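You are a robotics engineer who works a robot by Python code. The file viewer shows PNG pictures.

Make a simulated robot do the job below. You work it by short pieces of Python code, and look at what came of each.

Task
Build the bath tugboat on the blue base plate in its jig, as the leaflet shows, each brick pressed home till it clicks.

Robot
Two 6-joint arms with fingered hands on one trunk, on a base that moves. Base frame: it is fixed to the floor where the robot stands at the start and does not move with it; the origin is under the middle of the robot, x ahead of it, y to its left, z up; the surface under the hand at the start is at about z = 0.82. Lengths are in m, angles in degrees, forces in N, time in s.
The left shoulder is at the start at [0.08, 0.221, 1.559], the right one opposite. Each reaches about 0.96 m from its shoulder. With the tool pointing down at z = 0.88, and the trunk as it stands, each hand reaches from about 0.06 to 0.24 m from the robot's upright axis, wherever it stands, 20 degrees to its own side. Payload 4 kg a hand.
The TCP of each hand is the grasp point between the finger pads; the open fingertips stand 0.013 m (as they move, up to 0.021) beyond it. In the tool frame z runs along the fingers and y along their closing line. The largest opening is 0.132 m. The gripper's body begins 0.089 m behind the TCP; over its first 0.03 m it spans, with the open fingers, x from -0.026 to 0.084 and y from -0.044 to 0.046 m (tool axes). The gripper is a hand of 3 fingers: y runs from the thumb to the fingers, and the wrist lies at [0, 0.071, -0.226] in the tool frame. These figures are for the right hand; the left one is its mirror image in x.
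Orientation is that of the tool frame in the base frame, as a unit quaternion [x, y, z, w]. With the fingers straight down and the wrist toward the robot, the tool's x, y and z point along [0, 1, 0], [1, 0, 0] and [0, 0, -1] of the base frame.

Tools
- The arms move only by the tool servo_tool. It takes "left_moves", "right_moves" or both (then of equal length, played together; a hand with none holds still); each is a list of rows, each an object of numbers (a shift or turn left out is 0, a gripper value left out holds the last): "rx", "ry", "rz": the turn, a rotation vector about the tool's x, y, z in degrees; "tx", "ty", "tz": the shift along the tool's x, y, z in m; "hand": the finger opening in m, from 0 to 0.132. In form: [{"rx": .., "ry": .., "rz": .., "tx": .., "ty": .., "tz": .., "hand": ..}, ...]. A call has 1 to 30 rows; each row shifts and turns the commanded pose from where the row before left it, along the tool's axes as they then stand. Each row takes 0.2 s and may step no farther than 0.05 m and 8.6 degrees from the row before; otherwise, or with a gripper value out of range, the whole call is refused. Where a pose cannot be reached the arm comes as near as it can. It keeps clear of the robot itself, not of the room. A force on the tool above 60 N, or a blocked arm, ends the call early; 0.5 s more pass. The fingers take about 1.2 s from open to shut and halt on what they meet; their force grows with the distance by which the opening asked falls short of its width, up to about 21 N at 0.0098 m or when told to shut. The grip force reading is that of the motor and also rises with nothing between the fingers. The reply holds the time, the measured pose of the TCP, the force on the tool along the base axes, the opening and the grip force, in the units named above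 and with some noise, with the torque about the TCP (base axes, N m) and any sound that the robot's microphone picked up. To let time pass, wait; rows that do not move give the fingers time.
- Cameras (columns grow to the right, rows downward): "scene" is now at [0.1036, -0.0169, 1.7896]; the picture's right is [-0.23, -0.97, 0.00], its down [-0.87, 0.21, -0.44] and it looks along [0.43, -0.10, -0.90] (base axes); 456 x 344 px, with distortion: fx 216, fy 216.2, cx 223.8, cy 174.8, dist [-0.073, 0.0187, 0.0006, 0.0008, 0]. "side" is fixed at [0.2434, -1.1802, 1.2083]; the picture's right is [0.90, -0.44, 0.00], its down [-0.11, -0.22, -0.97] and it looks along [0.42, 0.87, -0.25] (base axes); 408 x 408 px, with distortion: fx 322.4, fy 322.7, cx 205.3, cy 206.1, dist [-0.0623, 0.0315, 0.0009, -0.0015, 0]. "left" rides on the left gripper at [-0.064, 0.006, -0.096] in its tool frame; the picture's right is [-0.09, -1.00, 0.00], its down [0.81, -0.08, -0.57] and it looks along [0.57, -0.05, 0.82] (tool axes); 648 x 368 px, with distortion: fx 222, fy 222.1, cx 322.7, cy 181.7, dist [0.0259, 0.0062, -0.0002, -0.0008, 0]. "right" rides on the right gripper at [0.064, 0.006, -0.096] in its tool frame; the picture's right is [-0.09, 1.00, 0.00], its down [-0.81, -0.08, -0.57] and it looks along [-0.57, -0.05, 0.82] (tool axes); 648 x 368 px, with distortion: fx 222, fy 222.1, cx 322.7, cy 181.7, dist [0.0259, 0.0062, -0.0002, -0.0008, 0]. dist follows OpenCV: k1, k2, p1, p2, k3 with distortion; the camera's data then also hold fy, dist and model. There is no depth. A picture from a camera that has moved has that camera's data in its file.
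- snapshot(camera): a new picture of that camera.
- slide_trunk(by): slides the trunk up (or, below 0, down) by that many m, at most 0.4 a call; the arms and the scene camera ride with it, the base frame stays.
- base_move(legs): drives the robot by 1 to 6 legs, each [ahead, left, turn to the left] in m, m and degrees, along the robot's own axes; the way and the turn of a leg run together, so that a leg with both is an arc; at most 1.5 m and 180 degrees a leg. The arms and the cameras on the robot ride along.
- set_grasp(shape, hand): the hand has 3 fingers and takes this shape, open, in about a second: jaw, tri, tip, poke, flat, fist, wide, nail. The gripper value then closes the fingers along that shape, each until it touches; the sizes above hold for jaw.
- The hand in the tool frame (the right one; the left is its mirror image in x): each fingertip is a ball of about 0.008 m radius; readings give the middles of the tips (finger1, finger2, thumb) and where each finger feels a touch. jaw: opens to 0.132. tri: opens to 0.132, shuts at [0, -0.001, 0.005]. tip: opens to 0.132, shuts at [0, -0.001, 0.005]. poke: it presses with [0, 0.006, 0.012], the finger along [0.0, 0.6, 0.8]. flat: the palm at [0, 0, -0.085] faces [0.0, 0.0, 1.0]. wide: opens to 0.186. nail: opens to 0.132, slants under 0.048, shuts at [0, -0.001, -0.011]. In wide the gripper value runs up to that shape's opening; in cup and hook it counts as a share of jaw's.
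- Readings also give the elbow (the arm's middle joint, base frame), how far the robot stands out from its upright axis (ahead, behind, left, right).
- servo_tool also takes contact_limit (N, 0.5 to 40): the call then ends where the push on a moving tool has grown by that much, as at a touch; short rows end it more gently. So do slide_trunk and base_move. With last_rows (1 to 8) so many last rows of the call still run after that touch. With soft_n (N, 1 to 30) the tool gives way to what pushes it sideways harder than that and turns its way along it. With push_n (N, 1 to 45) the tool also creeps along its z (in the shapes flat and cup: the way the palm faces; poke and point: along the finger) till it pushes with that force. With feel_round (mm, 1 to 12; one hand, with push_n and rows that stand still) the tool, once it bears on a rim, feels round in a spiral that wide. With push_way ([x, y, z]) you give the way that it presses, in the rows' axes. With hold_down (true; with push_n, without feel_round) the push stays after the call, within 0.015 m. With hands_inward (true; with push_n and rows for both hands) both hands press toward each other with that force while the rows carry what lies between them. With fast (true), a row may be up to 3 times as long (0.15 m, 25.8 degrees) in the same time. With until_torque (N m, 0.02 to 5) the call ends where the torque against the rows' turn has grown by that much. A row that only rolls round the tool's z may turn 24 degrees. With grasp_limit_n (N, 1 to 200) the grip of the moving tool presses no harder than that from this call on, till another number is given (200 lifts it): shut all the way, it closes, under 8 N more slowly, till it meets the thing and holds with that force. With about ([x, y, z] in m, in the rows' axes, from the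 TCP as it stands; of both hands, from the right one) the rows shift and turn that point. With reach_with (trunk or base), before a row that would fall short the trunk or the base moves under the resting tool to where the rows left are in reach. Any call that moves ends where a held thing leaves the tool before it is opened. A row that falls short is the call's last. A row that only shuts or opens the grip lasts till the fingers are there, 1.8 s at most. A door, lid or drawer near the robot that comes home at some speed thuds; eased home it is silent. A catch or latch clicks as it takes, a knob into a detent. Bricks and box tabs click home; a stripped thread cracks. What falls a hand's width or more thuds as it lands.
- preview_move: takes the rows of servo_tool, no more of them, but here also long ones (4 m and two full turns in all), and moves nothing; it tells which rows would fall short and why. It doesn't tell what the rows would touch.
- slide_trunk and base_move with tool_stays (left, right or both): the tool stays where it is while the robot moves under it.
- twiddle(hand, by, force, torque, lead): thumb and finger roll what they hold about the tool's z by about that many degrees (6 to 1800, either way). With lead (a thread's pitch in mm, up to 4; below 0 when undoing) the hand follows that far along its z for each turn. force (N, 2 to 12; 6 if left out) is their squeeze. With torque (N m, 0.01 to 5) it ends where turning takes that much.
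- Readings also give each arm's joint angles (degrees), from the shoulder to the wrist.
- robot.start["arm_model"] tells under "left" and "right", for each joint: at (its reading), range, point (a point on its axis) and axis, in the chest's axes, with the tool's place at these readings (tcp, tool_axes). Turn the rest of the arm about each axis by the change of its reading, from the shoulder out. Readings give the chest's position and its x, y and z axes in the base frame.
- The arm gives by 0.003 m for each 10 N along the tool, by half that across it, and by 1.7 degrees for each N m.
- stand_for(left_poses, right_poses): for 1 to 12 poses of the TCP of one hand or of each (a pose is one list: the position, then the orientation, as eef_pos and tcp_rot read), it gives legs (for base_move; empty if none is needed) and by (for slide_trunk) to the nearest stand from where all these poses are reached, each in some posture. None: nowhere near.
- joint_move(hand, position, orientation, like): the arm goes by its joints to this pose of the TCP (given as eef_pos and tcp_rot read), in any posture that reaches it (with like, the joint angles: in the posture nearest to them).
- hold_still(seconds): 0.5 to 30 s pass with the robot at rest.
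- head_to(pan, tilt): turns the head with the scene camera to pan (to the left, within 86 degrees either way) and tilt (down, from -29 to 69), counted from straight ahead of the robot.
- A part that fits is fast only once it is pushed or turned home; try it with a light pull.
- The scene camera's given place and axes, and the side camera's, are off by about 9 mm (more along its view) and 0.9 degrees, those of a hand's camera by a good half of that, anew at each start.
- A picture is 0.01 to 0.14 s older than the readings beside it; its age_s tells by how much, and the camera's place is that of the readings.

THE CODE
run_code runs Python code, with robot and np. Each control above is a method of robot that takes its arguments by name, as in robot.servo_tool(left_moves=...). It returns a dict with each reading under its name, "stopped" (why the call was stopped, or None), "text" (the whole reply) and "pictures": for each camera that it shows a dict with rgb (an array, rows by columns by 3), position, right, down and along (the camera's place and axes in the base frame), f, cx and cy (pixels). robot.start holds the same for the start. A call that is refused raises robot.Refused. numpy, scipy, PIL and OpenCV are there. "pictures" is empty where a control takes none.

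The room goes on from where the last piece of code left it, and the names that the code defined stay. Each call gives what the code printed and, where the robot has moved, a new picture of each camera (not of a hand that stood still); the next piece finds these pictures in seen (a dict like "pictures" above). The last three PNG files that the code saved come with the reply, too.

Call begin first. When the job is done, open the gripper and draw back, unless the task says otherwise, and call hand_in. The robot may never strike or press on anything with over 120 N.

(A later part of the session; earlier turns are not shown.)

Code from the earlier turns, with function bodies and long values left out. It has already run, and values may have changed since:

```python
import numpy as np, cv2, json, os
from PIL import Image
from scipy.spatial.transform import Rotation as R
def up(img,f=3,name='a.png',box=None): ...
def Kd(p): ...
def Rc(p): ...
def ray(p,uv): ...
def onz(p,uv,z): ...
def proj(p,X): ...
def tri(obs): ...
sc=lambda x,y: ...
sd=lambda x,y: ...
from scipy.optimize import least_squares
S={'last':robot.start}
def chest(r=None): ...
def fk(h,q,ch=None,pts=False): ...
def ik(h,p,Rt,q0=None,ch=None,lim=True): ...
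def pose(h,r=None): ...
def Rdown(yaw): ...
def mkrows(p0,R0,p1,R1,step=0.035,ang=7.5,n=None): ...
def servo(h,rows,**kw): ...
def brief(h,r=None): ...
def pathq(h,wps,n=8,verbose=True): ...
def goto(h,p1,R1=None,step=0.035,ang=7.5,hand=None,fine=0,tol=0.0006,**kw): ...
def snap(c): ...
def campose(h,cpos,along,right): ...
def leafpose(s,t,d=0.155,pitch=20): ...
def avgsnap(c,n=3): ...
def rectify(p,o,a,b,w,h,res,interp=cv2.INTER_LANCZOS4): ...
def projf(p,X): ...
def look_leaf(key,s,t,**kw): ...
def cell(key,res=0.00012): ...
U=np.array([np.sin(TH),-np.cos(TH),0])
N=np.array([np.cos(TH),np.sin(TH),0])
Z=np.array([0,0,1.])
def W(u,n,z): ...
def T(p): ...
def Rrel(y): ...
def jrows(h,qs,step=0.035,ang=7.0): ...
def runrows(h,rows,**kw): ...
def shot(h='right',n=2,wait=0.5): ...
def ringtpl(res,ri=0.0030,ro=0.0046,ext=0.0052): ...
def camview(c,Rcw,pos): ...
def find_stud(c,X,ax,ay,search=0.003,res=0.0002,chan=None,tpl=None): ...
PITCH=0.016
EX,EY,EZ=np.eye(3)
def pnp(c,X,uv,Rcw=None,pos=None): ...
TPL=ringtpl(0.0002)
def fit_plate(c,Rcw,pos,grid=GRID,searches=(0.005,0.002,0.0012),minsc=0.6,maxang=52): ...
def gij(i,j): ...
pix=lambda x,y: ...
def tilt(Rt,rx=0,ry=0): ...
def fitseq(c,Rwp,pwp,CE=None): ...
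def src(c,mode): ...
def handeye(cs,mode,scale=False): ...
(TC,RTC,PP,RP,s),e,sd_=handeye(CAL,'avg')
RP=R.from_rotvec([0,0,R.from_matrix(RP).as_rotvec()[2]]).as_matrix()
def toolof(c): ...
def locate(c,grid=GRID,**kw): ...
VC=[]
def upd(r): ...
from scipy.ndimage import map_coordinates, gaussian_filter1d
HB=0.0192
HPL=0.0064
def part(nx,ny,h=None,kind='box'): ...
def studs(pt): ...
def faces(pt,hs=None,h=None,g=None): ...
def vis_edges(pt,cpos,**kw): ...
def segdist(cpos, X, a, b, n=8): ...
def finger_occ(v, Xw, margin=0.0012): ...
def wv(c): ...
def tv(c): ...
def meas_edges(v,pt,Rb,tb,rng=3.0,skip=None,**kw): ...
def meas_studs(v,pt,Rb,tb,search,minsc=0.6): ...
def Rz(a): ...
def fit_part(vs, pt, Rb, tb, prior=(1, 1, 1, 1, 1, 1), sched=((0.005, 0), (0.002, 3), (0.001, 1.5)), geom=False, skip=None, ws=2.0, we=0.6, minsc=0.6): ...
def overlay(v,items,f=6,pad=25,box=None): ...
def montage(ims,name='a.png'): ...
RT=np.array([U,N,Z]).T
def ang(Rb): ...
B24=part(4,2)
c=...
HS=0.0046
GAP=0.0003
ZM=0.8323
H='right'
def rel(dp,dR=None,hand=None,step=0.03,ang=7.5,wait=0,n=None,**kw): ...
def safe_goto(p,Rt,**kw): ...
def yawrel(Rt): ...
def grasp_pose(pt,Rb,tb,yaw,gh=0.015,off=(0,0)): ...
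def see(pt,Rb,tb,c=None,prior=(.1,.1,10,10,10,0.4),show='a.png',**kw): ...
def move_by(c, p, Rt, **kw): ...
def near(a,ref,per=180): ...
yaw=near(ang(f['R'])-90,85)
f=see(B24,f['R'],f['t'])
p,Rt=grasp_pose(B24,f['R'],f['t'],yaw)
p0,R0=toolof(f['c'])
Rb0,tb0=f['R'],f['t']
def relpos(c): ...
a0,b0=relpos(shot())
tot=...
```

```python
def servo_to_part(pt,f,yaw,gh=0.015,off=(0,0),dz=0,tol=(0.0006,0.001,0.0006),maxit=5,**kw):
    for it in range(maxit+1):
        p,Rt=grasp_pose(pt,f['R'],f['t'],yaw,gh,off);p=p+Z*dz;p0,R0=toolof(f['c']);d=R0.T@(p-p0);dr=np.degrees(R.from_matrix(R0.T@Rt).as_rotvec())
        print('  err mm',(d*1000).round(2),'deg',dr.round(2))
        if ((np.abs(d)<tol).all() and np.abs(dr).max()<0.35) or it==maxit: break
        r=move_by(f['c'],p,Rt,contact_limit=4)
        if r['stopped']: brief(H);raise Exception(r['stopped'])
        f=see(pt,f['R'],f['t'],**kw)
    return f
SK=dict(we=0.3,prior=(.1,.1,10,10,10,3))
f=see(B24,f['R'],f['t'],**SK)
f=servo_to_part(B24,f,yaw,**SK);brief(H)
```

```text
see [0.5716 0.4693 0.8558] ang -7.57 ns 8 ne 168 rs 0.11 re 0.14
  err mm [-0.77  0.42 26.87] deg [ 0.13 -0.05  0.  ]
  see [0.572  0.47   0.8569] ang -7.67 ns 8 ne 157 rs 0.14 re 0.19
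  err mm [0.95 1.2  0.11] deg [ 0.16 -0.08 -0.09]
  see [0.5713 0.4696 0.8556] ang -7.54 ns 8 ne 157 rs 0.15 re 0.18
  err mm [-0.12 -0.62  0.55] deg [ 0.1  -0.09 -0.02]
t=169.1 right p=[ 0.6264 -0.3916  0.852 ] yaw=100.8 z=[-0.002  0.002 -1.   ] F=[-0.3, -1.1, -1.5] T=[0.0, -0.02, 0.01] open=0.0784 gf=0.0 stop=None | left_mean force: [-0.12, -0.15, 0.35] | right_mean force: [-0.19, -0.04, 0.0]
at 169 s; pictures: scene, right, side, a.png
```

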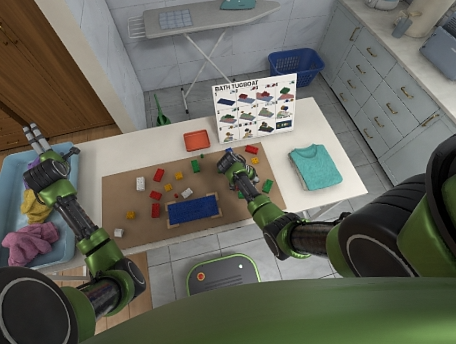

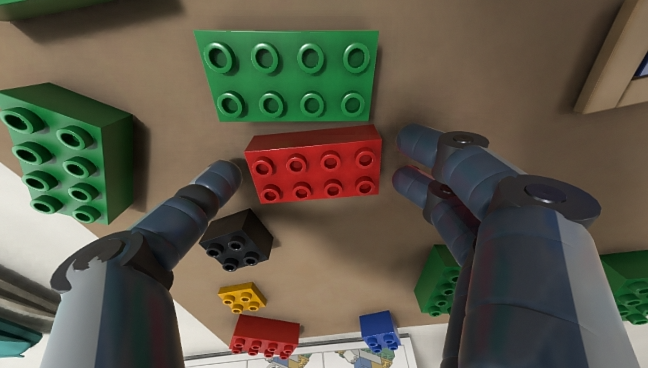

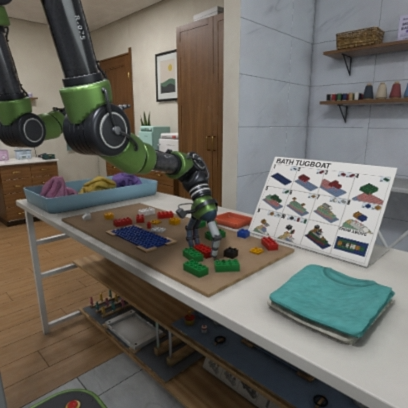

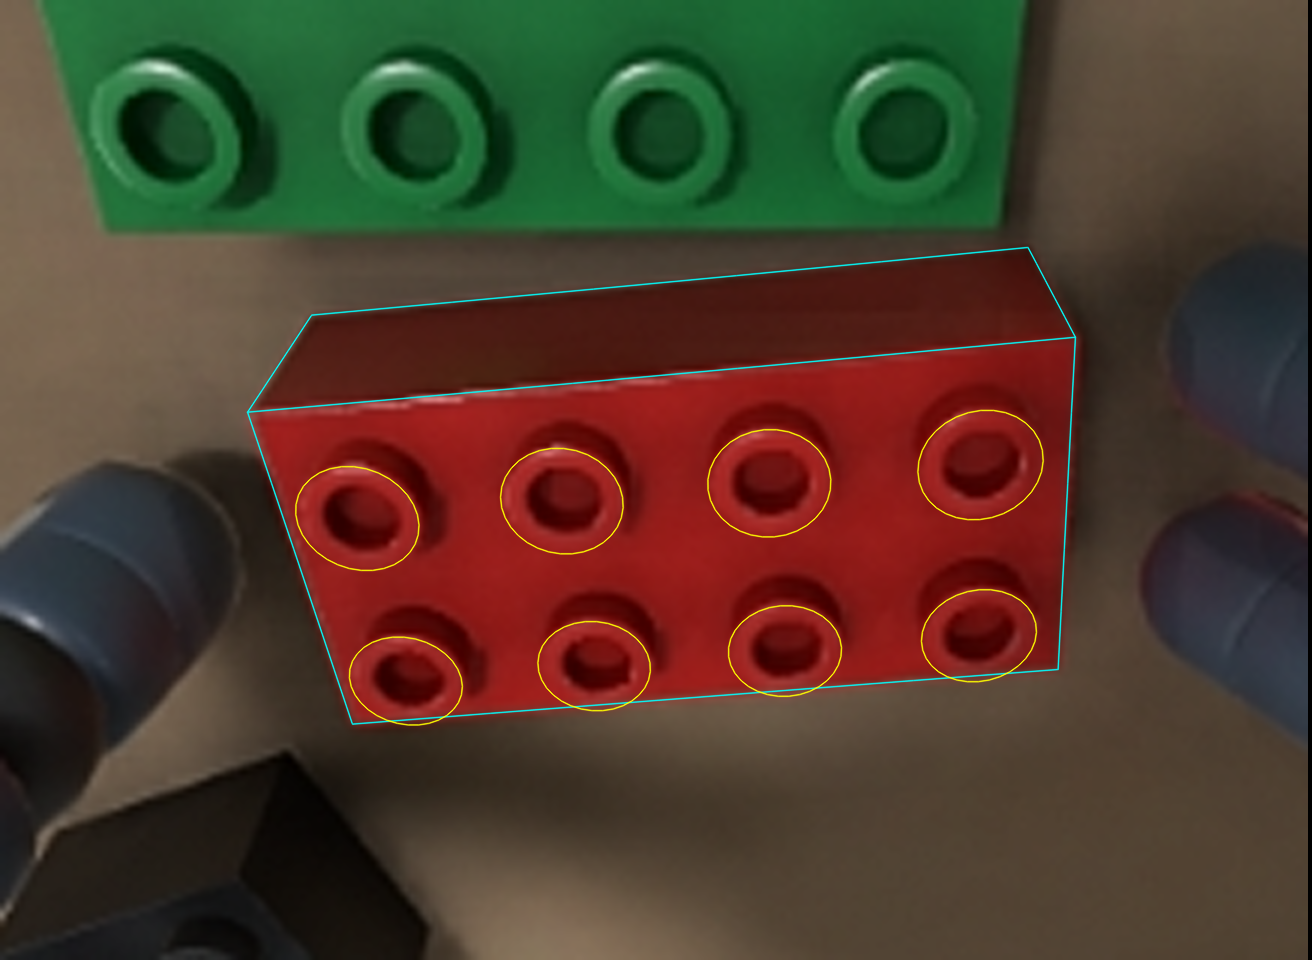

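```python
def to_tool(f):
    p,Rt=toolof(f['c']);return Rt.T@f['R'],Rt.T@(f['t']-p)
def rpy_tool(Rb):
    # tilt of the part's down axis from the tool z (about tool x, y) and its turn about tool z
    d=-Rb[:,2];a=np.degrees(np.arctan2(Rb[1,0],Rb[0,0]))
    return np.array([-np.degrees(np.arcsin(d[1])),np.degrees(np.arcsin(d[0])),a]).round(2)
def inhand(pt,Rb,tb,c=None,prior=(2,2,3,3,3,2),show='b.png',sched=((0.003,0),(0.0015,2.5),(0.001,1.5)),we=0.3,**kw):
    c=c or shot();v=tv(c);g=fit_part([v],pt,Rb,tb,prior=prior,sched=sched,we=we,**kw);g['c']=c
    print('  inhand mm',(g['t']*1000).round(2),'rpy',rpy_tool(g['R']),'ns',g['ns'],'ne',g['ne'],'rs',round(g['rs'],2),'re',round(g['re'],2),'sd',g['sd'].round(2))
    if show: montage([overlay(v,[(pt,g['R'],g['t'])],6,40)],show)
    return g
Rb,tb=to_tool(f);print(tb*1000,rpy_tool(Rb))
r=servo(H,[{'hand':0.0},{},{}],grasp_limit_n=5);brief(H);print(r['right_fingertips'])
g=inhand(B24,Rb,tb,show=None)
r=servo(H,[{'hand':0.0},{},{},{}],grasp_limit_n=200);brief(H);print(r['right_fingertips'])
g=inhand(B24,Rb,tb,show=None)
rel([0,0,-0.05],step=0.01);brief(H)
g=inhand(B24,g['R'],g['t']);print(S['last']['text'])
```

```text
[-0.1166 -0.6104 -3.5536] [ -0.21  -0.36 -90.05]
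t=170.9 right p=[ 0.6256 -0.3908  0.8532] yaw=100.9 z=[-0.002  0.004 -1.   ] F=[-0.7, 1.9, 2.1] T=[0.04, 0.0, 0.01] open=0.056 gf=0.0 stop=None | left_mean force: [-0.01, -0.24, 0.06] | right_mean force: [-0.46, 0.69, 2.14] | right joints allow a turn about the tool's z of: [250.0, -90.0]
[[0.0124, 0.0325, 0.0058], [-0.0118, 0.0327, 0.0056], [0.0001, -0.0418, 0.0045]]
  inhand mm [-0.5  -0.4  -2.87] rpy [  0.89  -0.74 -89.65] ns 0 ne 105 rs -1 re 0.07 sd [1.24 0.59 0.6  0.29 0.47 0.47]
t=172.9 right p=[ 0.625  -0.3901  0.8534] yaw=100.9 z=[-0.002 -0.    -1.   ] F=[-1.6, 3.3, 4.7] T=[0.12, 0.02, -0.02] open=0.0534 gf=0.0 stop=None | left_mean force: [0.15, -0.22, 0.22] | right_mean force: [-0.85, 2.72, 4.2] | right joints allow a turn about the tool's z of: [250.0, -90.0]
[[0.0125, 0.0195, 0.0061], [-0.0124, 0.0179, 0.0054], [-0.0004, -0.0555, 0.0043]]
  inhand mm [-1.22 -3.77 -2.21] rpy [ -0.39  -0.37 -89.94] ns 6 ne 76 rs 0.12 re 0.12 sd [0.39 0.25 0.21 0.14 0.05 0.22]
t=174.9 right p=[ 0.6257 -0.3918  0.9011] yaw=100.9 z=[ 0.001 -0.006 -1.   ] F=[0.1, 0.3, -0.4] T=[0.02, -0.02, 0.02] open=0.0494 gf=21.3 stop=None | right_touch: [[0.0125, 0.0149, 0.0052], [-0.0111, 0.0136, 0.0055], [-0.0002, -0.0491, 0.0042]] | right joints allow a turn about the tool's z of: [30.0, -90.0]
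  inhand mm [-1.34 -1.42 -2.7 ] rpy [  0.6   -0.49 -89.84] ns 6 ne 70 rs 0.14 re 0.1 sd [0.4  0.26 0.2  0.13 0.05 0.22]
time: 175.5
left_eef_pos: [0.5736, 0.2987, 1.2073]
left_tcp_rot: [0.294, 0.678, 0.617, 0.27]
left_force: [-0.8, -0.4, 0.0]
left_mean force: [0.2, -0.24, -0.02]
left_torque: [0.0, -0.01, 0.03]
left_opening: 0.1319
left_grip_force: 0.0
left_shape: jaw
left_fingertips: [[-0.0115, 0.0741, 0.0048], [0.0119, 0.0735, 0.0044], [0.0005, -0.0748, 0.0042]]
left_joint angles: [25.4, 5.0, 0.0, 110.1, 0.7, -70.3, -0.7]
left_elbow: [0.1764, -0.0746, 1.19]
right_eef_pos: [0.6256, -0.3917, 0.9011]
right_tcp_rot: [-0.095, 0.995, -0.003, -0.001]
right_force: [0.3, -0.1, -0.2]
right_mean force: [-0.04, -0.13, -0.12]
right_torque: [0.0, 0.01, -0.02]
right_opening: 0.0494
right_grip_force: 21.2
right_shape: jaw
right_fingertips: [[0.012, 0.0158, 0.0054], [-0.0116, 0.0151, 0.0051], [0.0002, -0.0516, 0.0037]]
right_touch: [[0.012, 0.0143, 0.0053], [-0.0124, 0.0144, 0.0049], [0.0, -0.0486, 0.0045]]
right_joint angles: [-14.3, 5.4, 0.0, 80.6, -37.6, -100.8, -70.6]
right_elbow: [0.3251, -0.504, 1.1872]
trunk travel left (down, up): [-0.811, 0.029]
robot x, y, heading: [0.1177, -0.3573, 18.4]
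stands out: [0.666, 0.29, 0.509, 0.307]
chest position: [0.1213, -0.3565, 1.5592]
chest axes: [[0.9495, 0.3139, -0.0021], [-0.3139, 0.9495, -0.0005], [0.0018, 0.0012, 1.0]]
head pan, tilt: [-13.5, 63.4]
at 175 s; pictures: scene, right, side, b.png
```

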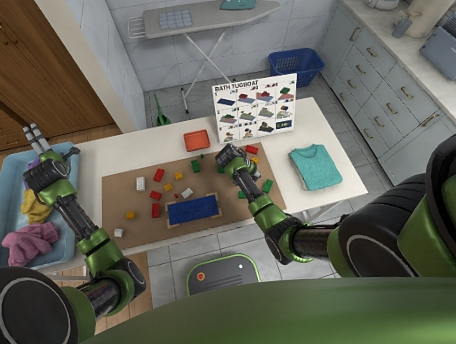

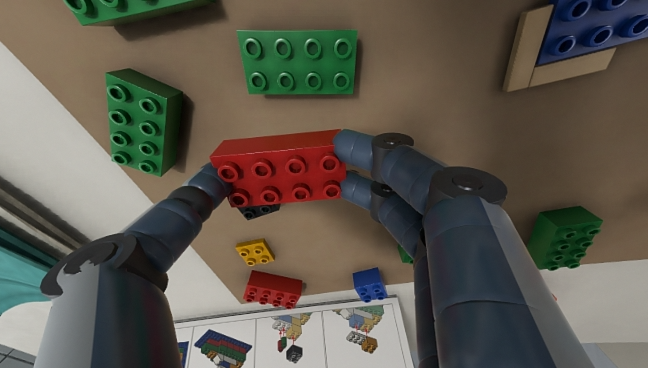

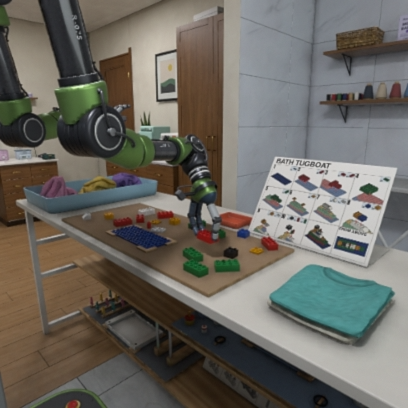

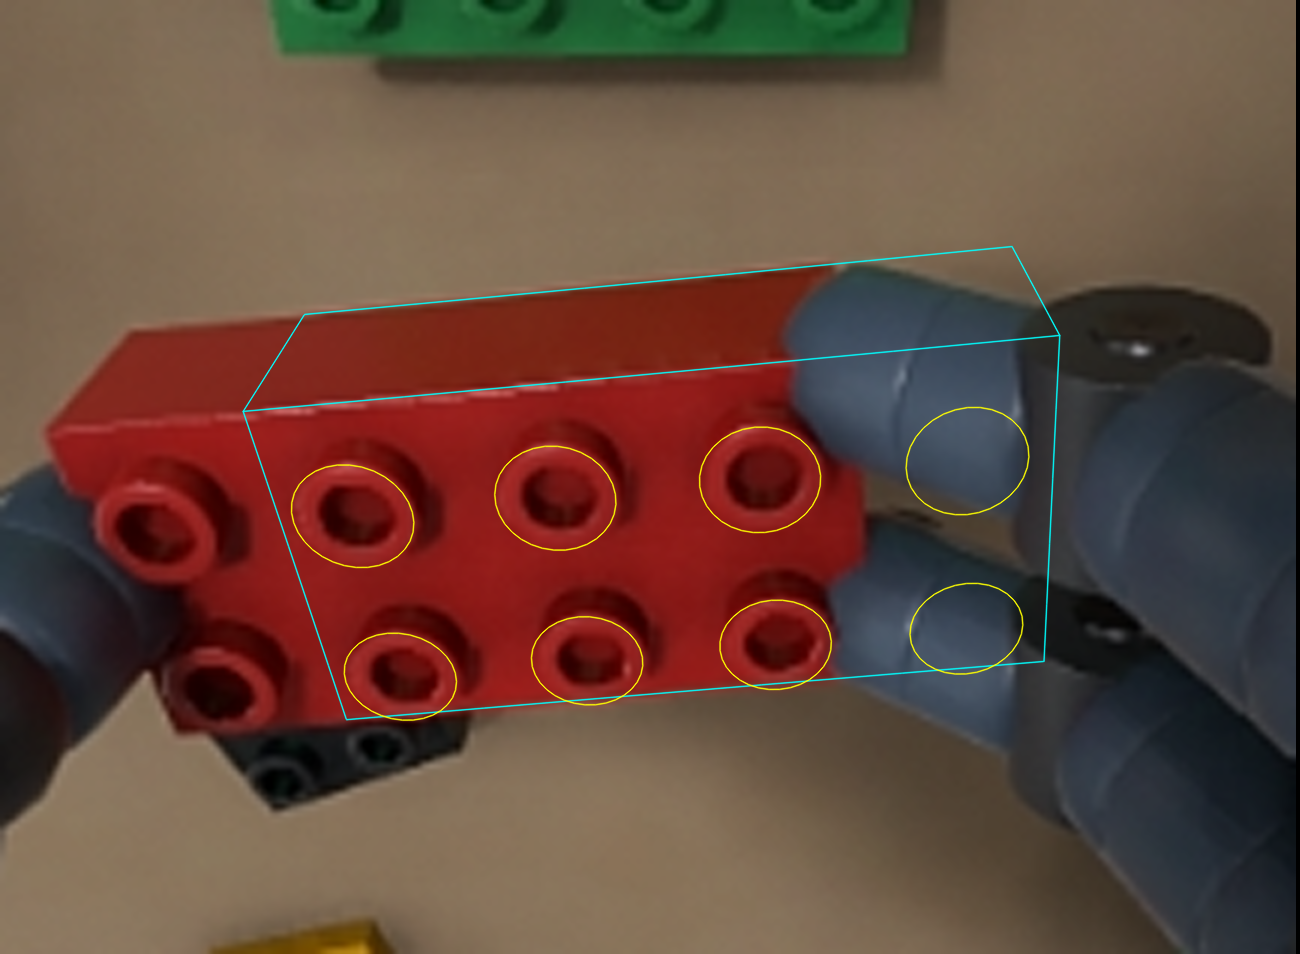

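```python
g=inhand(B24,g['R'],g['t']+[0,-0.016,0],show=None)
c=shot();p0,R0=toolof(c)
safe_goto(W(0.49,0.50,0.87),Rrel(83))
g=inhand(B24,g['R'],g['t'],show=None);p0,R0=toolof(g['c']);zb=(p0+R0@g['t'])[2]-HS-HB;print('bottom over mat',zb-ZM)
r=rel([0,0,zb-ZM+0.002],n=8,contact_limit=2);brief(H)
def fing(r=None):
    r=r or S['last'];t=np.array(r['right_fingertips'])*1000
    print('   open',r['right_opening'],'gf',r['right_grip_force'],'tips y',t[:,1].round(1),'z',t[:,2].round(1),'F',r.get('right_mean force',r['right_force']),'touch',r.get('right_touch'))
for o in [0.050,0.054,0.058,0.062,0.066,0.078]:
    r=servo(H,[{'hand':o},{},{},{}]);print(o);fing()
Image.fromarray(snap(H)['rgb']).save('a.png')
```

```text
inhand mm [ -1.37 -17.42  -2.74] rpy [  0.3   -0.62 -90.02] ns 8 ne 109 rs 0.19 re 0.12 sd [0.27 0.22 0.16 0.11 0.05 0.17]
  inhand mm [ -1.47 -17.37  -2.58] rpy [  0.47  -0.67 -89.93] ns 8 ne 109 rs 0.18 re 0.11 sd [0.3  0.22 0.18 0.11 0.05 0.17]
bottom over mat 0.017082078198289774
STOP stopped in row 8 (right hand): the force on the tool changed by as much as was asked; the commanded pose now lies on the row's line, as far along as the tool got
t=180.5 right p=[ 0.63   -0.3026  0.8535] yaw=101.4 z=[ 0.004  0.004 -1.   ] F=[0.3, -0.9, 0.4] T=[-0.02, 0.01, 0.02] open=0.049 gf=21.1 stop=stopped in row 8 (right hand): the force on the tool changed by as much as was asked; the commanded pose now lies on the row's line, as far along as the tool got | right_touch: [[0.0123, 0.0142, 0.0048], [-0.0116, 0.0141, 0.0051], [0.0001, -0.0493, 0.004]] | right joints allow a turn about the tool's z of: [240.0, -100.0] | stopped in row 8 (right hand): the force on the tool changed by as much as was asked; the commanded pose now lies on the row's line, as far along as the tool got
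0.05
   open 0.0533 gf 15.2 tips y [ 30.3  30.3 -39.1] z [5.1 4.6 4. ] F [-0.01, -0.01, 1.41] touch None
0.054
   open 0.0489 gf 2.4 tips y [ 30.3  31.4 -30.9] z [4.  3.9 2.7] F [-1.23, 0.83, 6.87] touch None
0.058
   open 0.058 gf 0.0 tips y [ 37.   36.9 -37.9] z [5.  5.2 3.8] F [-0.48, -0.19, 3.84] touch None
0.062
   open 0.0611 gf 0.0 tips y [ 37.7  39.5 -40.4] z [4.9 6.9 3.5] F [-0.15, 0.01, 0.8] touch None
0.066
   open 0.0655 gf 0.1 tips y [ 41.   40.7 -42.4] z [4.4 5.9 3.9] F [-0.04, 0.13, 0.13] touch None
0.078
   open 0.077 gf 0.1 tips y [ 45.5  47.  -48.3] z [5.  6.4 4. ] F [0.22, -0.13, 0.02] touch None
at 190 s; pictures: scene, right, side, a.png
```

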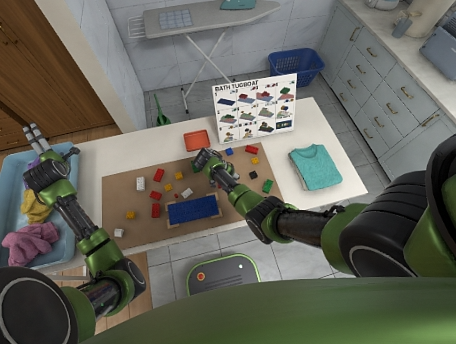

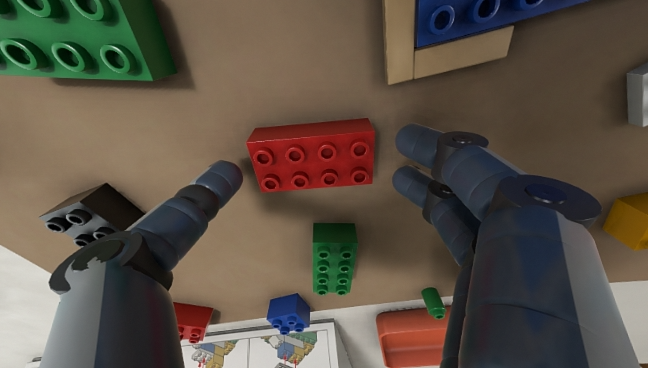

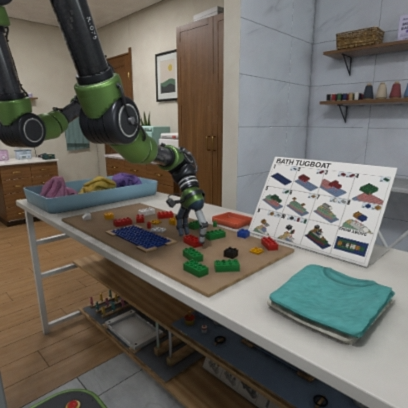

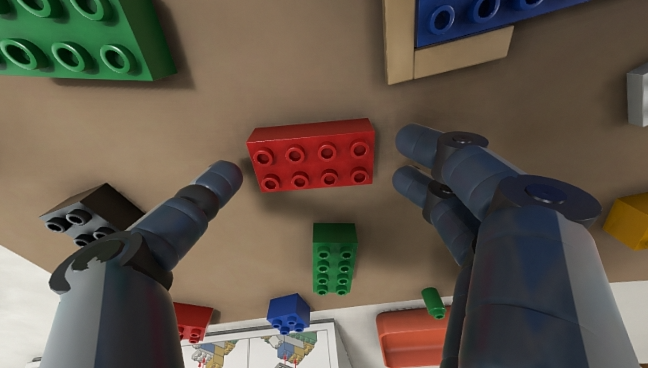

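```python
p0,R0=pose(H)
f=see(B24,R0@g['R'],p0+R0@np.array([-0.0015,0,-0.003]),show=None,**SK)
yaw=near(ang(f['R'])-90,85)
f=servo_to_part(B24,f,yaw,gh=0.011,show=None,**SK)
Rb,tb=to_tool(f);g=dict(R=Rb,t=tb);ims=[]
for o in [0.070,0.066,0.0625,0.059,0.0555,0.052]:
    r=servo(H,[{'hand':o},{},{},{},{}]);print(o);fing()
    g=inhand(B24,g['R'],g['t'],show=None,sched=((0.007,0),(0.0015,2.5),(0.001,1.5)));ims.append(overlay(tv(g['c']),[(B24,g['R'],g['t'])],3,box=(200,100,430,220)))
Image.fromarray(np.vstack([np.hstack(ims[:2]),np.hstack(ims[2:4]),np.hstack(ims[4:])])).save('a.png')
```

```text
see [0.4865 0.505  0.8606] ang -7.17 ns 0 ne 71 rs -1 re 0.19
  err mm [-2.95 -0.16  9.3 ] deg [0.22 0.31 0.2 ]
  see [0.486  0.5054 0.8592] ang -7.38 ns 0 ne 63 rs -1 re 0.16
  err mm [-1.75  1.42 -5.05] deg [ 0.17 -0.17  0.25]
  see [0.4867 0.5052 0.859 ] ang -6.43 ns 0 ne 65 rs -1 re 0.26
  err mm [ 0.77  1.68 -3.19] deg [-0.42  0.13 -0.25]
  see [0.4876 0.5016 0.8562] ang -7.58 ns 8 ne 158 rs 0.16 re 0.14
  err mm [ 2.91 -2.5   4.63] deg [ 0.08 -0.33  0.24]
  see [0.488  0.5015 0.8561] ang -7.57 ns 8 ne 156 rs 0.18 re 0.12
  err mm [ 0.28  0.55 -0.36] deg [-0.05  0.15 -0.31]
0.07
   open 0.0694 gf 0.1 tips y [ 42.8  42.2 -44.6] z [4.9 5.4 4.3] F [0.27, -0.11, -0.01] touch None
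  inhand mm [ 0.25  0.48 -8.41] rpy [ -0.37  -0.43 -90.03] ns 8 ne 157 rs 0.13 re 0.15 sd [0.21 0.2  0.13 0.07 0.03 0.1 ]
0.066
   open 0.0648 gf 0.1 tips y [ 40.1  41.2 -41.8] z [4.9 4.7 4. ] F [0.12, 0.07, 0.05] touch None
  inhand mm [ 0.21  0.46 -8.37] rpy [ -0.36  -0.42 -90.01] ns 8 ne 153 rs 0.12 re 0.15 sd [0.21 0.2  0.13 0.07 0.03 0.1 ]
0.0625
   open 0.0628 gf 0.0 tips y [ 40.1  40.2 -40.1] z [4.9 4.5 4. ] F [-0.02, 0.09, 0.4] touch None
  inhand mm [ 0.21  0.34 -8.28] rpy [ -0.39  -0.41 -90.04] ns 8 ne 154 rs 0.11 re 0.15 sd [0.21 0.2  0.13 0.07 0.03 0.1 ]
0.059
   open 0.0602 gf 2.1 tips y [ 37.5  37.9 -38.8] z [4.8 5.2 3.2] F [-0.38, 0.56, 2.8] touch None
  inhand mm [-0.01  0.16 -7.14] rpy [ -0.47  -0.38 -90.03] ns 8 ne 139 rs 0.1 re 0.12 sd [0.22 0.2  0.14 0.07 0.03 0.1 ]
0.0555
   open 0.056 gf 3.1 tips y [ 36.9  37.8 -36.6] z [4.9 5.  3.3] F [-0.84, 0.8, 4.74] touch None
  inhand mm [-0.09  0.61 -6.21] rpy [ -0.43  -0.38 -89.95] ns 8 ne 130 rs 0.09 re 0.11 sd [0.24 0.2  0.14 0.07 0.03 0.11]
0.052
   open 0.0553 gf 6.3 tips y [ 36.   36.4 -34.8] z [5.4 4.9 4.3] F [-0.88, 1.71, 5.56] touch [[0.0117, 0.0332, 0.0048], [-0.0121, 0.0331, 0.0053], [-0.0003, -0.0312, 0.0039]]
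  inhand mm [-0.1   1.06 -6.35] rpy [ -0.3   -0.46 -89.77] ns 8 ne 125 rs 0.09 re 0.11 sd [0.25 0.21 0.16 0.08 0.03 0.12]
at 208 s; pictures: scene, right, side, a.png
```

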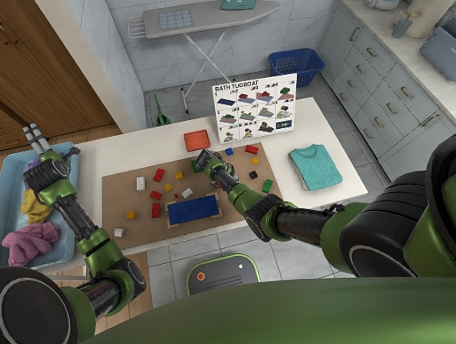

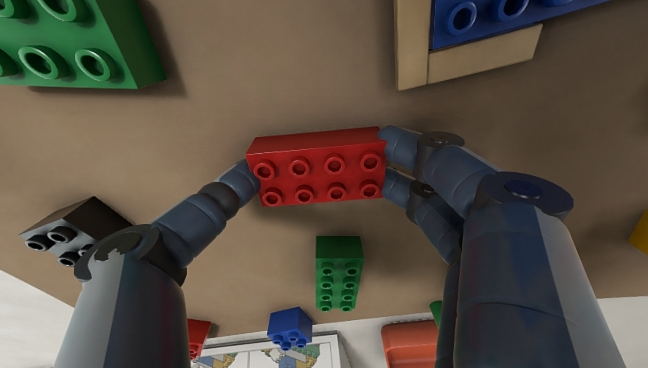

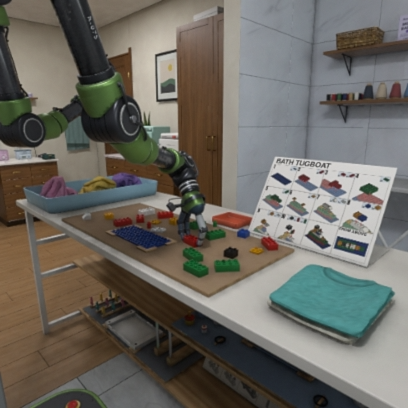

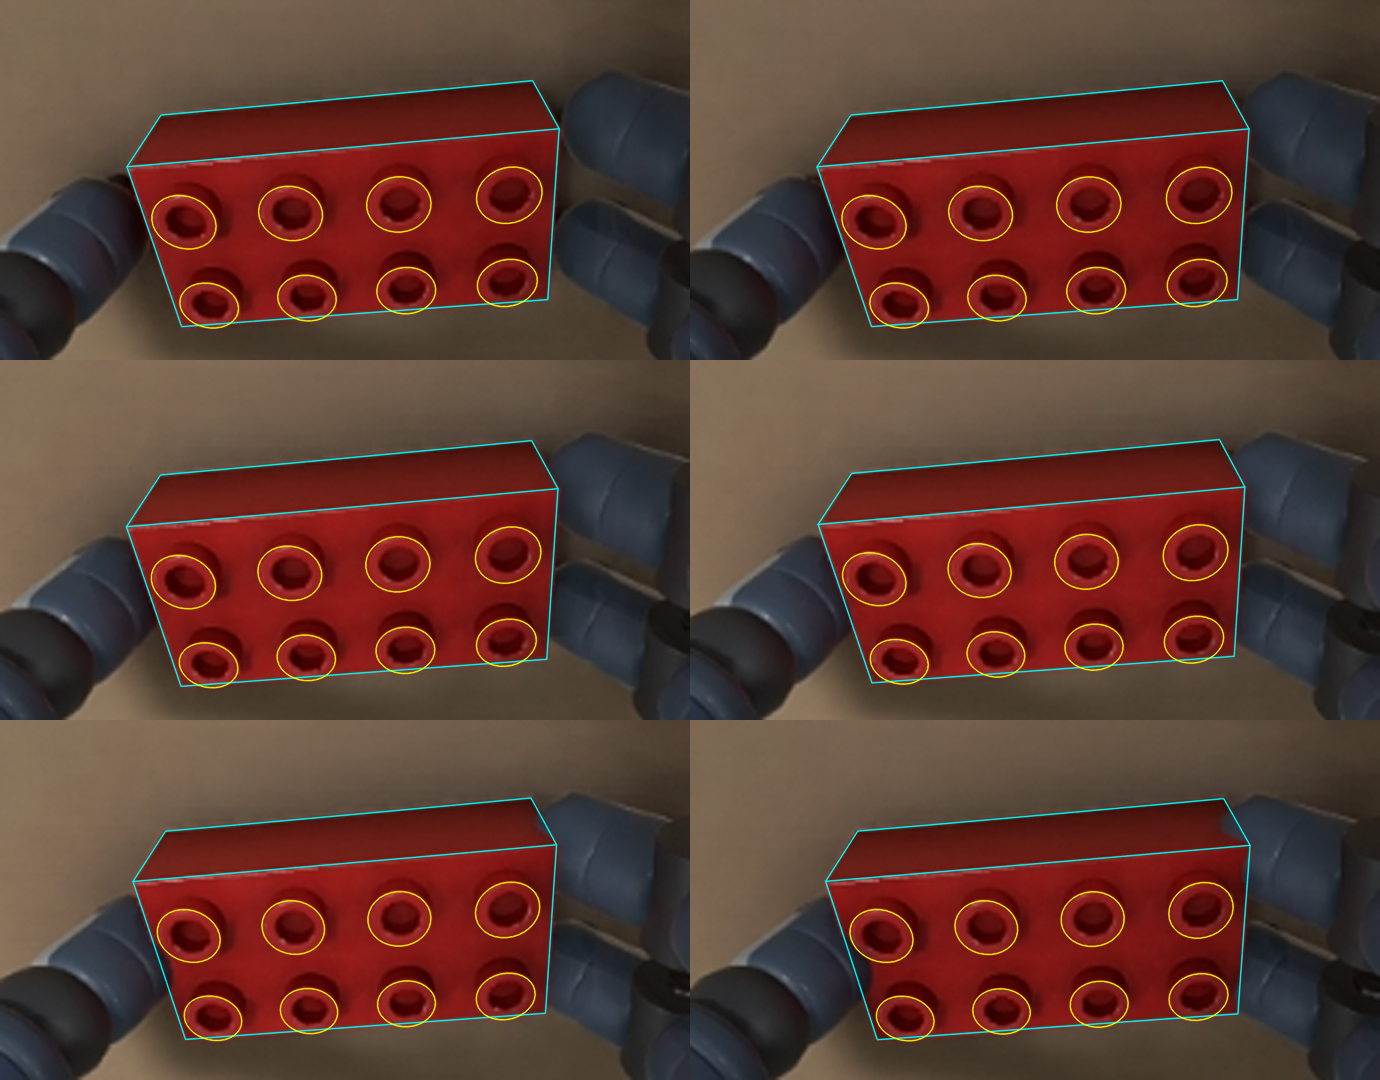

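```python
def coarse(v,pt,Rb,tb,rad=0.012,angs=(0,),res=0.0004):
    # whole stud pattern matched on the plane of the stud tops
    best=None;st=studs(pt);t1,m1,n1=ringtpl(res)
    for a in angs:
        Ra=Rb@Rz(a);ex=np.abs(st[:,:2]).max(0)+0.0056+rad;kx,ky=(ex/res).astype(int)
        gx,gy=np.meshgrid(np.arange(-kx,kx+1)*res,np.arange(-ky,ky+1)*res)
        uv=projf(v,(tb+gx[...,None]*Ra[:,0]+gy[...,None]*Ra[:,1]).reshape(-1,3)).reshape(gx.shape+(2,)).astype(np.float32)
        pa=cv2.remap(np.log(v['rgb'].max(2).astype(np.float32)+10),uv[...,0],uv[...,1],cv2.INTER_CUBIC)
        sc=np.clip(np.nan_to_num(cv2.matchTemplate(pa,t1,cv2.TM_CCOEFF_NORMED,mask=m1),posinf=0,neginf=0),0,1);sc=np.pad(sc,n1)**2
        k=int(rad/res);acc=0
        for s in st:
            ix,iy=kx+int(round(s[0]/res)),ky+int(round(s[1]/res));acc=acc+sc[iy-k:iy+k+1,ix-k:ix+k+1]
        iy,ix=np.unravel_index(acc.argmax(),acc.shape)
        if best is None or acc.max()>best[0]: best=(acc.max(),Ra,tb+Ra[:,0]*(ix-k)*res+Ra[:,1]*(iy-k)*res)
    return best[1],best[2],best[0]/len(st)
def see(pt,Rb,tb,c=None,prior=(.1,.1,10,10,10,1.0),show='a.png',rad=0.006,angs=(0,),we=0.3,minns=None,**kw):
    c=c or shot();v=wv(c);tb=tb.copy();tb[2]=ZM+pt['h']+HS
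    Rb=RT@Rz(ang(Rb))
    if rad: Rb,tb,s_=coarse(v,pt,Rb,tb,rad,angs)
    f=fit_part([v],pt,Rb,tb,prior=prior,we=we,sched=((0.002,0),(0.0015,2.5),(0.001,1.5)),**kw);f['c']=c
    print('  see',T(f['t']),'ang',round(ang(f['R']),2),'ns',f['ns'],'ne',f['ne'],'rs',round(f['rs'],2),'re',round(f['re'],2))
    if show: montage([overlay(v,[(pt,f['R'],f['t'])],5,40)],show)
    if f['ns']<(minns if minns is not None else len(studs(pt))*0.7): raise Exception('poor fit')
    return f
def squeeze(w,depth=0.022):
    rows=[{'hand':float(max(0,o))} for o in np.arange(w+0.002,w-depth-1e-6,-0.004)]
    r=servo(H,rows+[{},{}],grasp_limit_n=200);fing();return r
servo(H,[{'hand':0.058},{'hand':0.064},{'hand':0.076},{}])
f=see(B24,f['R'],f['t'],show=None)
f=servo_to_part(B24,f,yaw,gh=0.013,show=None)
Rb,tb=to_tool(f);print(tb)
squeeze(0.064)
g=inhand(B24,Rb,tb+[0,0,0.002],show=None,sched=((0.007,0),(0.0015,2.5),(0.001,1.5)))
rel([0,0,-0.05],step=0.01);brief(H)
g=inhand(B24,g['R'],g['t']);fing()
```

```text
see [0.4864 0.5014 0.8562] ang -7.79 ns 8 ne 156 rs 0.1 re 0.27
  err mm [0.37 0.68 0.35] deg [ 0.25  0.1  -0.21]
[ 0.0004  0.0007 -0.0057]
   open 0.0533 gf 20.7 tips y [ 36.1  35.7 -33.4] z [4.8 4.9 2.8] F [-0.23, 0.72, 1.98] touch [[0.0118, 0.0337, 0.0054], [-0.0119, 0.0333, 0.0052], [-0.0004, -0.0299, 0.003]]
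  inhand mm [-0.12  2.47 -4.77] rpy [  0.97  -0.32 -89.71] ns 8 ne 120 rs 0.16 re 0.12 sd [0.28 0.22 0.17 0.09 0.03 0.13]
t=215.2 right p=[ 0.6304 -0.3042  0.8979] yaw=101.1 z=[-0.     0.004 -1.   ] F=[0.0, 0.7, 0.2] T=[-0.04, 0.03, 0.01] open=0.0522 gf=20.7 stop=None | right_touch: [[0.0116, 0.0336, 0.0047], [-0.0119, 0.0349, 0.0052], [-0.0001, -0.0299, 0.0028]] | right joints allow a turn about the tool's z of: [30.0, -100.0]
  inhand mm [-0.19  2.2  -4.54] rpy [  1.22  -0.36 -89.62] ns 8 ne 119 rs 0.2 re 0.13 sd [0.28 0.22 0.17 0.08 0.04 0.13]
   open 0.0522 gf 21.0 tips y [ 36.1  35.7 -32. ] z [4.8 4.9 3.7] F [0.14, -0.07, 0.04] touch [[0.0121, 0.0344, 0.005], [-0.0117, 0.0339, 0.0051], [0.0003, -0.0296, 0.0028]]
at 216 s; pictures: scene, right, side, b.png
```

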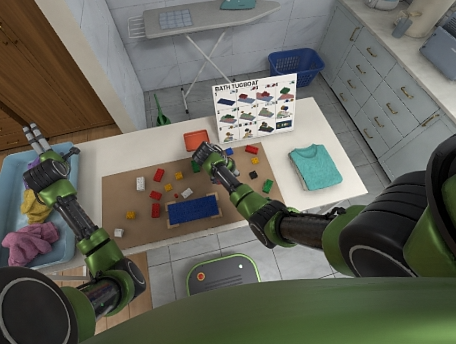

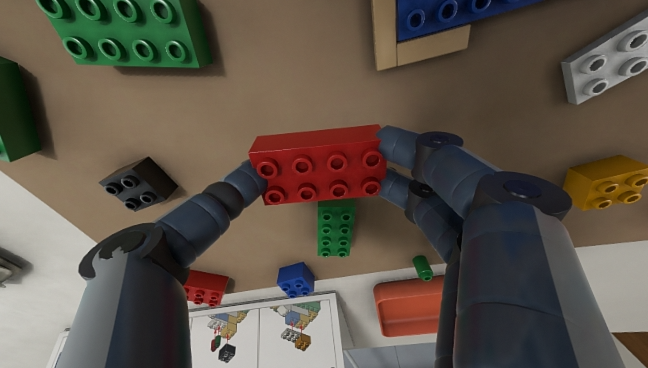

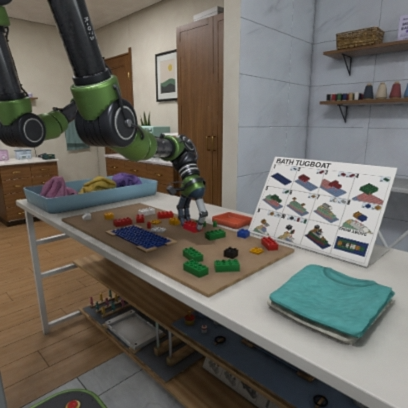

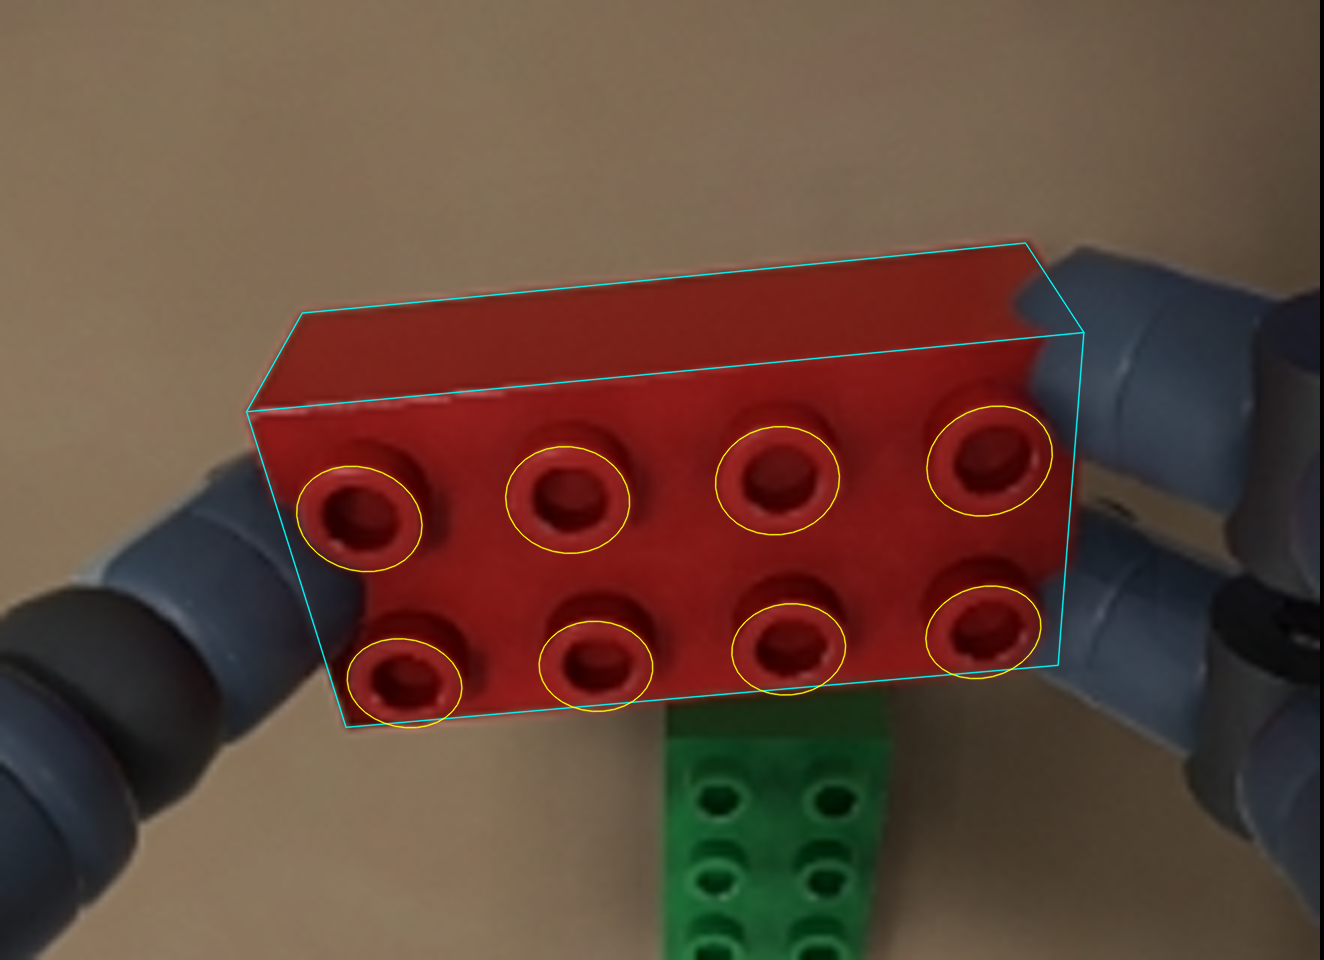

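```python
B23=part(3,2);B22=part(2,2);P22=part(2,2,HPL);P23=part(3,2,HPL);SL=part(2,2,kind='slope');RD=part(1,1,kind='round');PLATE=part(14,6,HPL)
def slot(pt,c0,c1,r0,r1,ztop):
    rot=0 if (c1-c0+1)==pt['nx'] else 90
    return dict(pt=pt,t=np.array([((c0+c1)/2-6.5)*PITCH,((r0+r1)/2-2.5)*PITCH,ztop]),R=Rz(rot),cols=(c0,c1),rows=(r0,r1))
SLOT=dict(plate=slot(PLATE,0,13,0,5,0),R1=slot(B24,1,2,1,4,HB),R2=slot(B24,3,4,1,4,HB),R3=slot(B24,5,6,1,4,HB),R4=slot(B24,7,8,1,4,HB),R5=slot(B23,9,11,2,3,HB),
 G1=slot(B24,1,4,1,2,2*HB),G2=slot(B24,1,4,3,4,2*HB),G3=slot(B24,5,6,1,4,2*HB),G4=slot(B24,7,8,1,4,2*HB),G5=slot(B24,9,12,2,3,2*HB),
 YP1=slot(P22,1,2,2,3,2*HB+HPL),YP2=slot(P22,9,10,2,3,2*HB+HPL),W4=slot(B24,3,6,2,3,3*HB),WS=slot(SL,7,8,2,3,3*HB),
 Y1=slot(B22,3,4,2,3,4*HB),BL=slot(B22,5,6,2,3,4*HB),Y2=slot(B22,3,4,2,3,5*HB),WP=slot(P23,5,7,2,3,4*HB+HPL),
 BK=slot(B22,3,4,2,3,6*HB),RG=slot(RD,6,6,2,2,5*HB+HPL),RR=slot(RD,6,6,3,3,5*HB+HPL))
PLACED=['plate']
def ray_hits_box(cp,X,pt,Rb,tb,grow=0.0005,top=0.0):
    o=Rb.T@(cp-tb);d=(X-tb)@Rb-o;d=np.where(np.abs(d)<1e-9,1e-9,d)
    hi=np.array([pt['nx']*PITCH/2+grow,pt['ny']*PITCH/2+grow,-HS*0.4+top]);lo=np.array([-hi[0],-hi[1],-HS-pt['h']])
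    t1=(lo-o)/d;t2=(hi-o)/d;tn=np.minimum(t1,t2).max(1);tf=np.maximum(t1,t2).min(1)
    return (tn<tf)&(tn<0.999)&(tf>0)
def model_studs(v,extra=(),maxang=56,names=None):
    G=[];own=[]
    for nme in (names or PLACED):
        s=SLOT[nme]
        for st in studs(s['pt']): G.append(s['R']@st+s['t']);own.append(nme)
    G=np.array(G);ok=np.ones(len(G),bool);cp=v['position'];d=cp-G
    ok&=d[:,2]/np.linalg.norm(d,axis=1)>np.cos(np.radians(maxang))
    for o in [(0.005,0,0),(-0.005,0,0),(0,0.005,0),(0,-0.005,0)]:
        X=G+o;ok&=~finger_occ(v,X,0.0005)
        for nme in PLACED: ok&=~ray_hits_box(cp,X,SLOT[nme]['pt'],SLOT[nme]['R'],SLOT[nme]['t'])
        for pt,Rb,tb in extra: ok&=~ray_hits_box(cp,X,pt,Rb,tb,0.001,0.002)
    return G[ok],np.array(own)[ok]
def pv(c,tool=None):
    # view in the plate's frame
    p,Rt=tool or toolof(c);p=RP.T@(p-PP);Rt=RP.T@Rt;v=camview(c,Rt@RTC,p+Rt@TC);v['tool']=(p,Rt);return v
def locate(c,held=None,extra=(),searches=(0.004,0.0012),names=None,verbose=False,maxang=56):
    c.pop('vis',None);v=pv(c);p,Rt=v['tool'];R0=Rc(v);pos0=v['position'].copy();ex=list(extra)
    if held: ex.append((held[0],Rt@held[1],p+Rt@held[2]))
    G,own=model_studs(v,ex,maxang,names);x=np.zeros(6)
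    for se in searches:
        vv=camview(c,R.from_rotvec(x[:3]).as_matrix()@R0,pos0+x[3:]);X=[];uv=[];ow=[]
        for g_,o_ in zip(G,own):
            o=find_stud(vv,g_,EX,EY,se,tpl=TPL)
            if o and o[1]>0.62: X.append(g_);uv.append(o[0]);ow.append(o_)
        if len(X)<4: print('  locate failed',len(G),len(X));return None
        X=np.array(X);uv=np.array(uv);w=np.ones(len(X))
        e_=lambda x:projf(camview(c,R.from_rotvec(x[:3]).as_matrix()@R0,pos0+x[3:]),X)-uv
        for it in range(5):
            s=least_squares(lambda x:np.r_[(e_(x)*w[:,None]).ravel()/0.2,x[:3]/np.radians(0.08),x[3:]/0.003],x,x_scale=[1e-3]*6);x=s.x
            e=np.linalg.norm(e_(x),axis=1);w=1/np.sqrt(1+(e/(0.3 if it>1 else 1))**2)**2
    Rv=RP@R.from_rotvec(x[:3]).as_matrix()@R0@RTC.T;c['vis']=(PP+RP@(pos0+x[3:])-Rv@TC,Rv);c['loc']=(X,uv,e,ow)
    if verbose: print('  locate n',len(X),'of',len(G),'med',np.median(e).round(2),'shift mm',(RP.T@(c['vis'][0]-src(c,'avg')[0])*1000).round(2),'rot',np.degrees(x[:3]).round(2))
    return c['vis']
def tool_for(name,g,yaw,d=(0,0,0),level=1.0):
    s=SLOT[name];best=None
    for k in ([0,180] if s['pt']['nx']!=s['pt']['ny'] else [0,90,180,270] if s['pt']['kind']=='box' else [0]):
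        Rb=RP@s['R']@Rz(k);Rt=Rb@g['R'].T;e=abs((yawrel(Rt)-yaw+180)%360-180)
        if best is None or e<best[0]: best=(e,Rt)
    Rt=best[1];return PP+RP@(s['t']+np.array(d))-Rt@g['t'],Rt
def part_err(name,Rb,tb):
    # world pose of a part against its slot: (bottom-centre offset mm, tilt and turn deg), plate axes
    s=SLOT[name];Rp_=RP.T@Rb;tp=RP.T@(tb-PP);bot=np.array([0,0,-HS-s['pt']['h']])
    d=tp+Rp_@bot-(s['t']+bot);rv=min((R.from_matrix(Rp_@(s['R']@Rz(k)).T).as_rotvec() for k in (0,90,180,270)),key=np.linalg.norm)
    return d*1000,np.degrees(rv)
def check_held(name,g,show='a.png',verbose=False,**kw):
    pt=SLOT[name]['pt'];c=shot();g=inhand(pt,g['R'],g['t'],c=c,show=None,**kw)
    if locate(c,(pt,g['R'],g['t']),verbose=verbose) is None: raise Exception('no location')
    p,Rt=toolof(c);d,rv=part_err(name,Rt@g['R'],p+Rt@g['t']);g['err']=(d,rv)
    print('  ',name,'off slot mm',d.round(2),'deg',rv.round(2),'n',len(c['loc'][0]),'F',S['last']['right_mean force'])
    if show:
        v=pv(c);p_,R_=v['tool'];im=overlay(v,[(pt,R_@g['R'],p_+R_@g['t'])],4,box=(150,0,500,270))
        for q in projf(v,c['loc'][0]): cv2.circle(im,tuple((((q-[150,0]+0.5)*4-0.5)).round().astype(int).tolist()),2,(0,255,0),-1)
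        Image.fromarray(im).save(show)
    return g
p,Rt=tool_for('R1',g,180,(0,0,0.045))
safe_goto(W(0.36,0.45,0.905),Rrel(140));safe_goto(p,Rt)
g=check_held('R1',g,verbose=True)
move_by(g['c'],*tool_for('R1',g,180,(0,0,0.010)),contact_limit=3)
g=check_held('R1',g,verbose=True)
```

```text
inhand mm [-0.04  2.5  -4.66] rpy [  1.46  -0.3  -89.66] ns 8 ne 120 rs 0.14 re 0.22 sd [0.27 0.22 0.17 0.09 0.03 0.13]
  locate n 24 of 72 med 0.09 shift mm [-0.69  0.71 -0.35] rot [-0.01  0.02 -0.03]
   R1 off slot mm [-1.97  1.64 44.56] deg [ 0.28 -0.46 -0.07] n 24 F [-0.09, 0.26, -0.14]
  inhand mm [ 0.01  2.5  -4.69] rpy [  1.61  -0.39 -89.55] ns 8 ne 121 rs 0.13 re 0.21 sd [0.27 0.21 0.16 0.09 0.03 0.13]
  locate n 18 of 66 med 0.3 shift mm [-0.39 -0.37  0.28] rot [-0.01  0.   -0.02]
   R1 off slot mm [ 0.83 -1.19  9.56] deg [ 0.06  0.19 -0.15] n 18 F [-0.24, 0.02, -0.07]
at 223 s; pictures: scene, right, side, a.png
```

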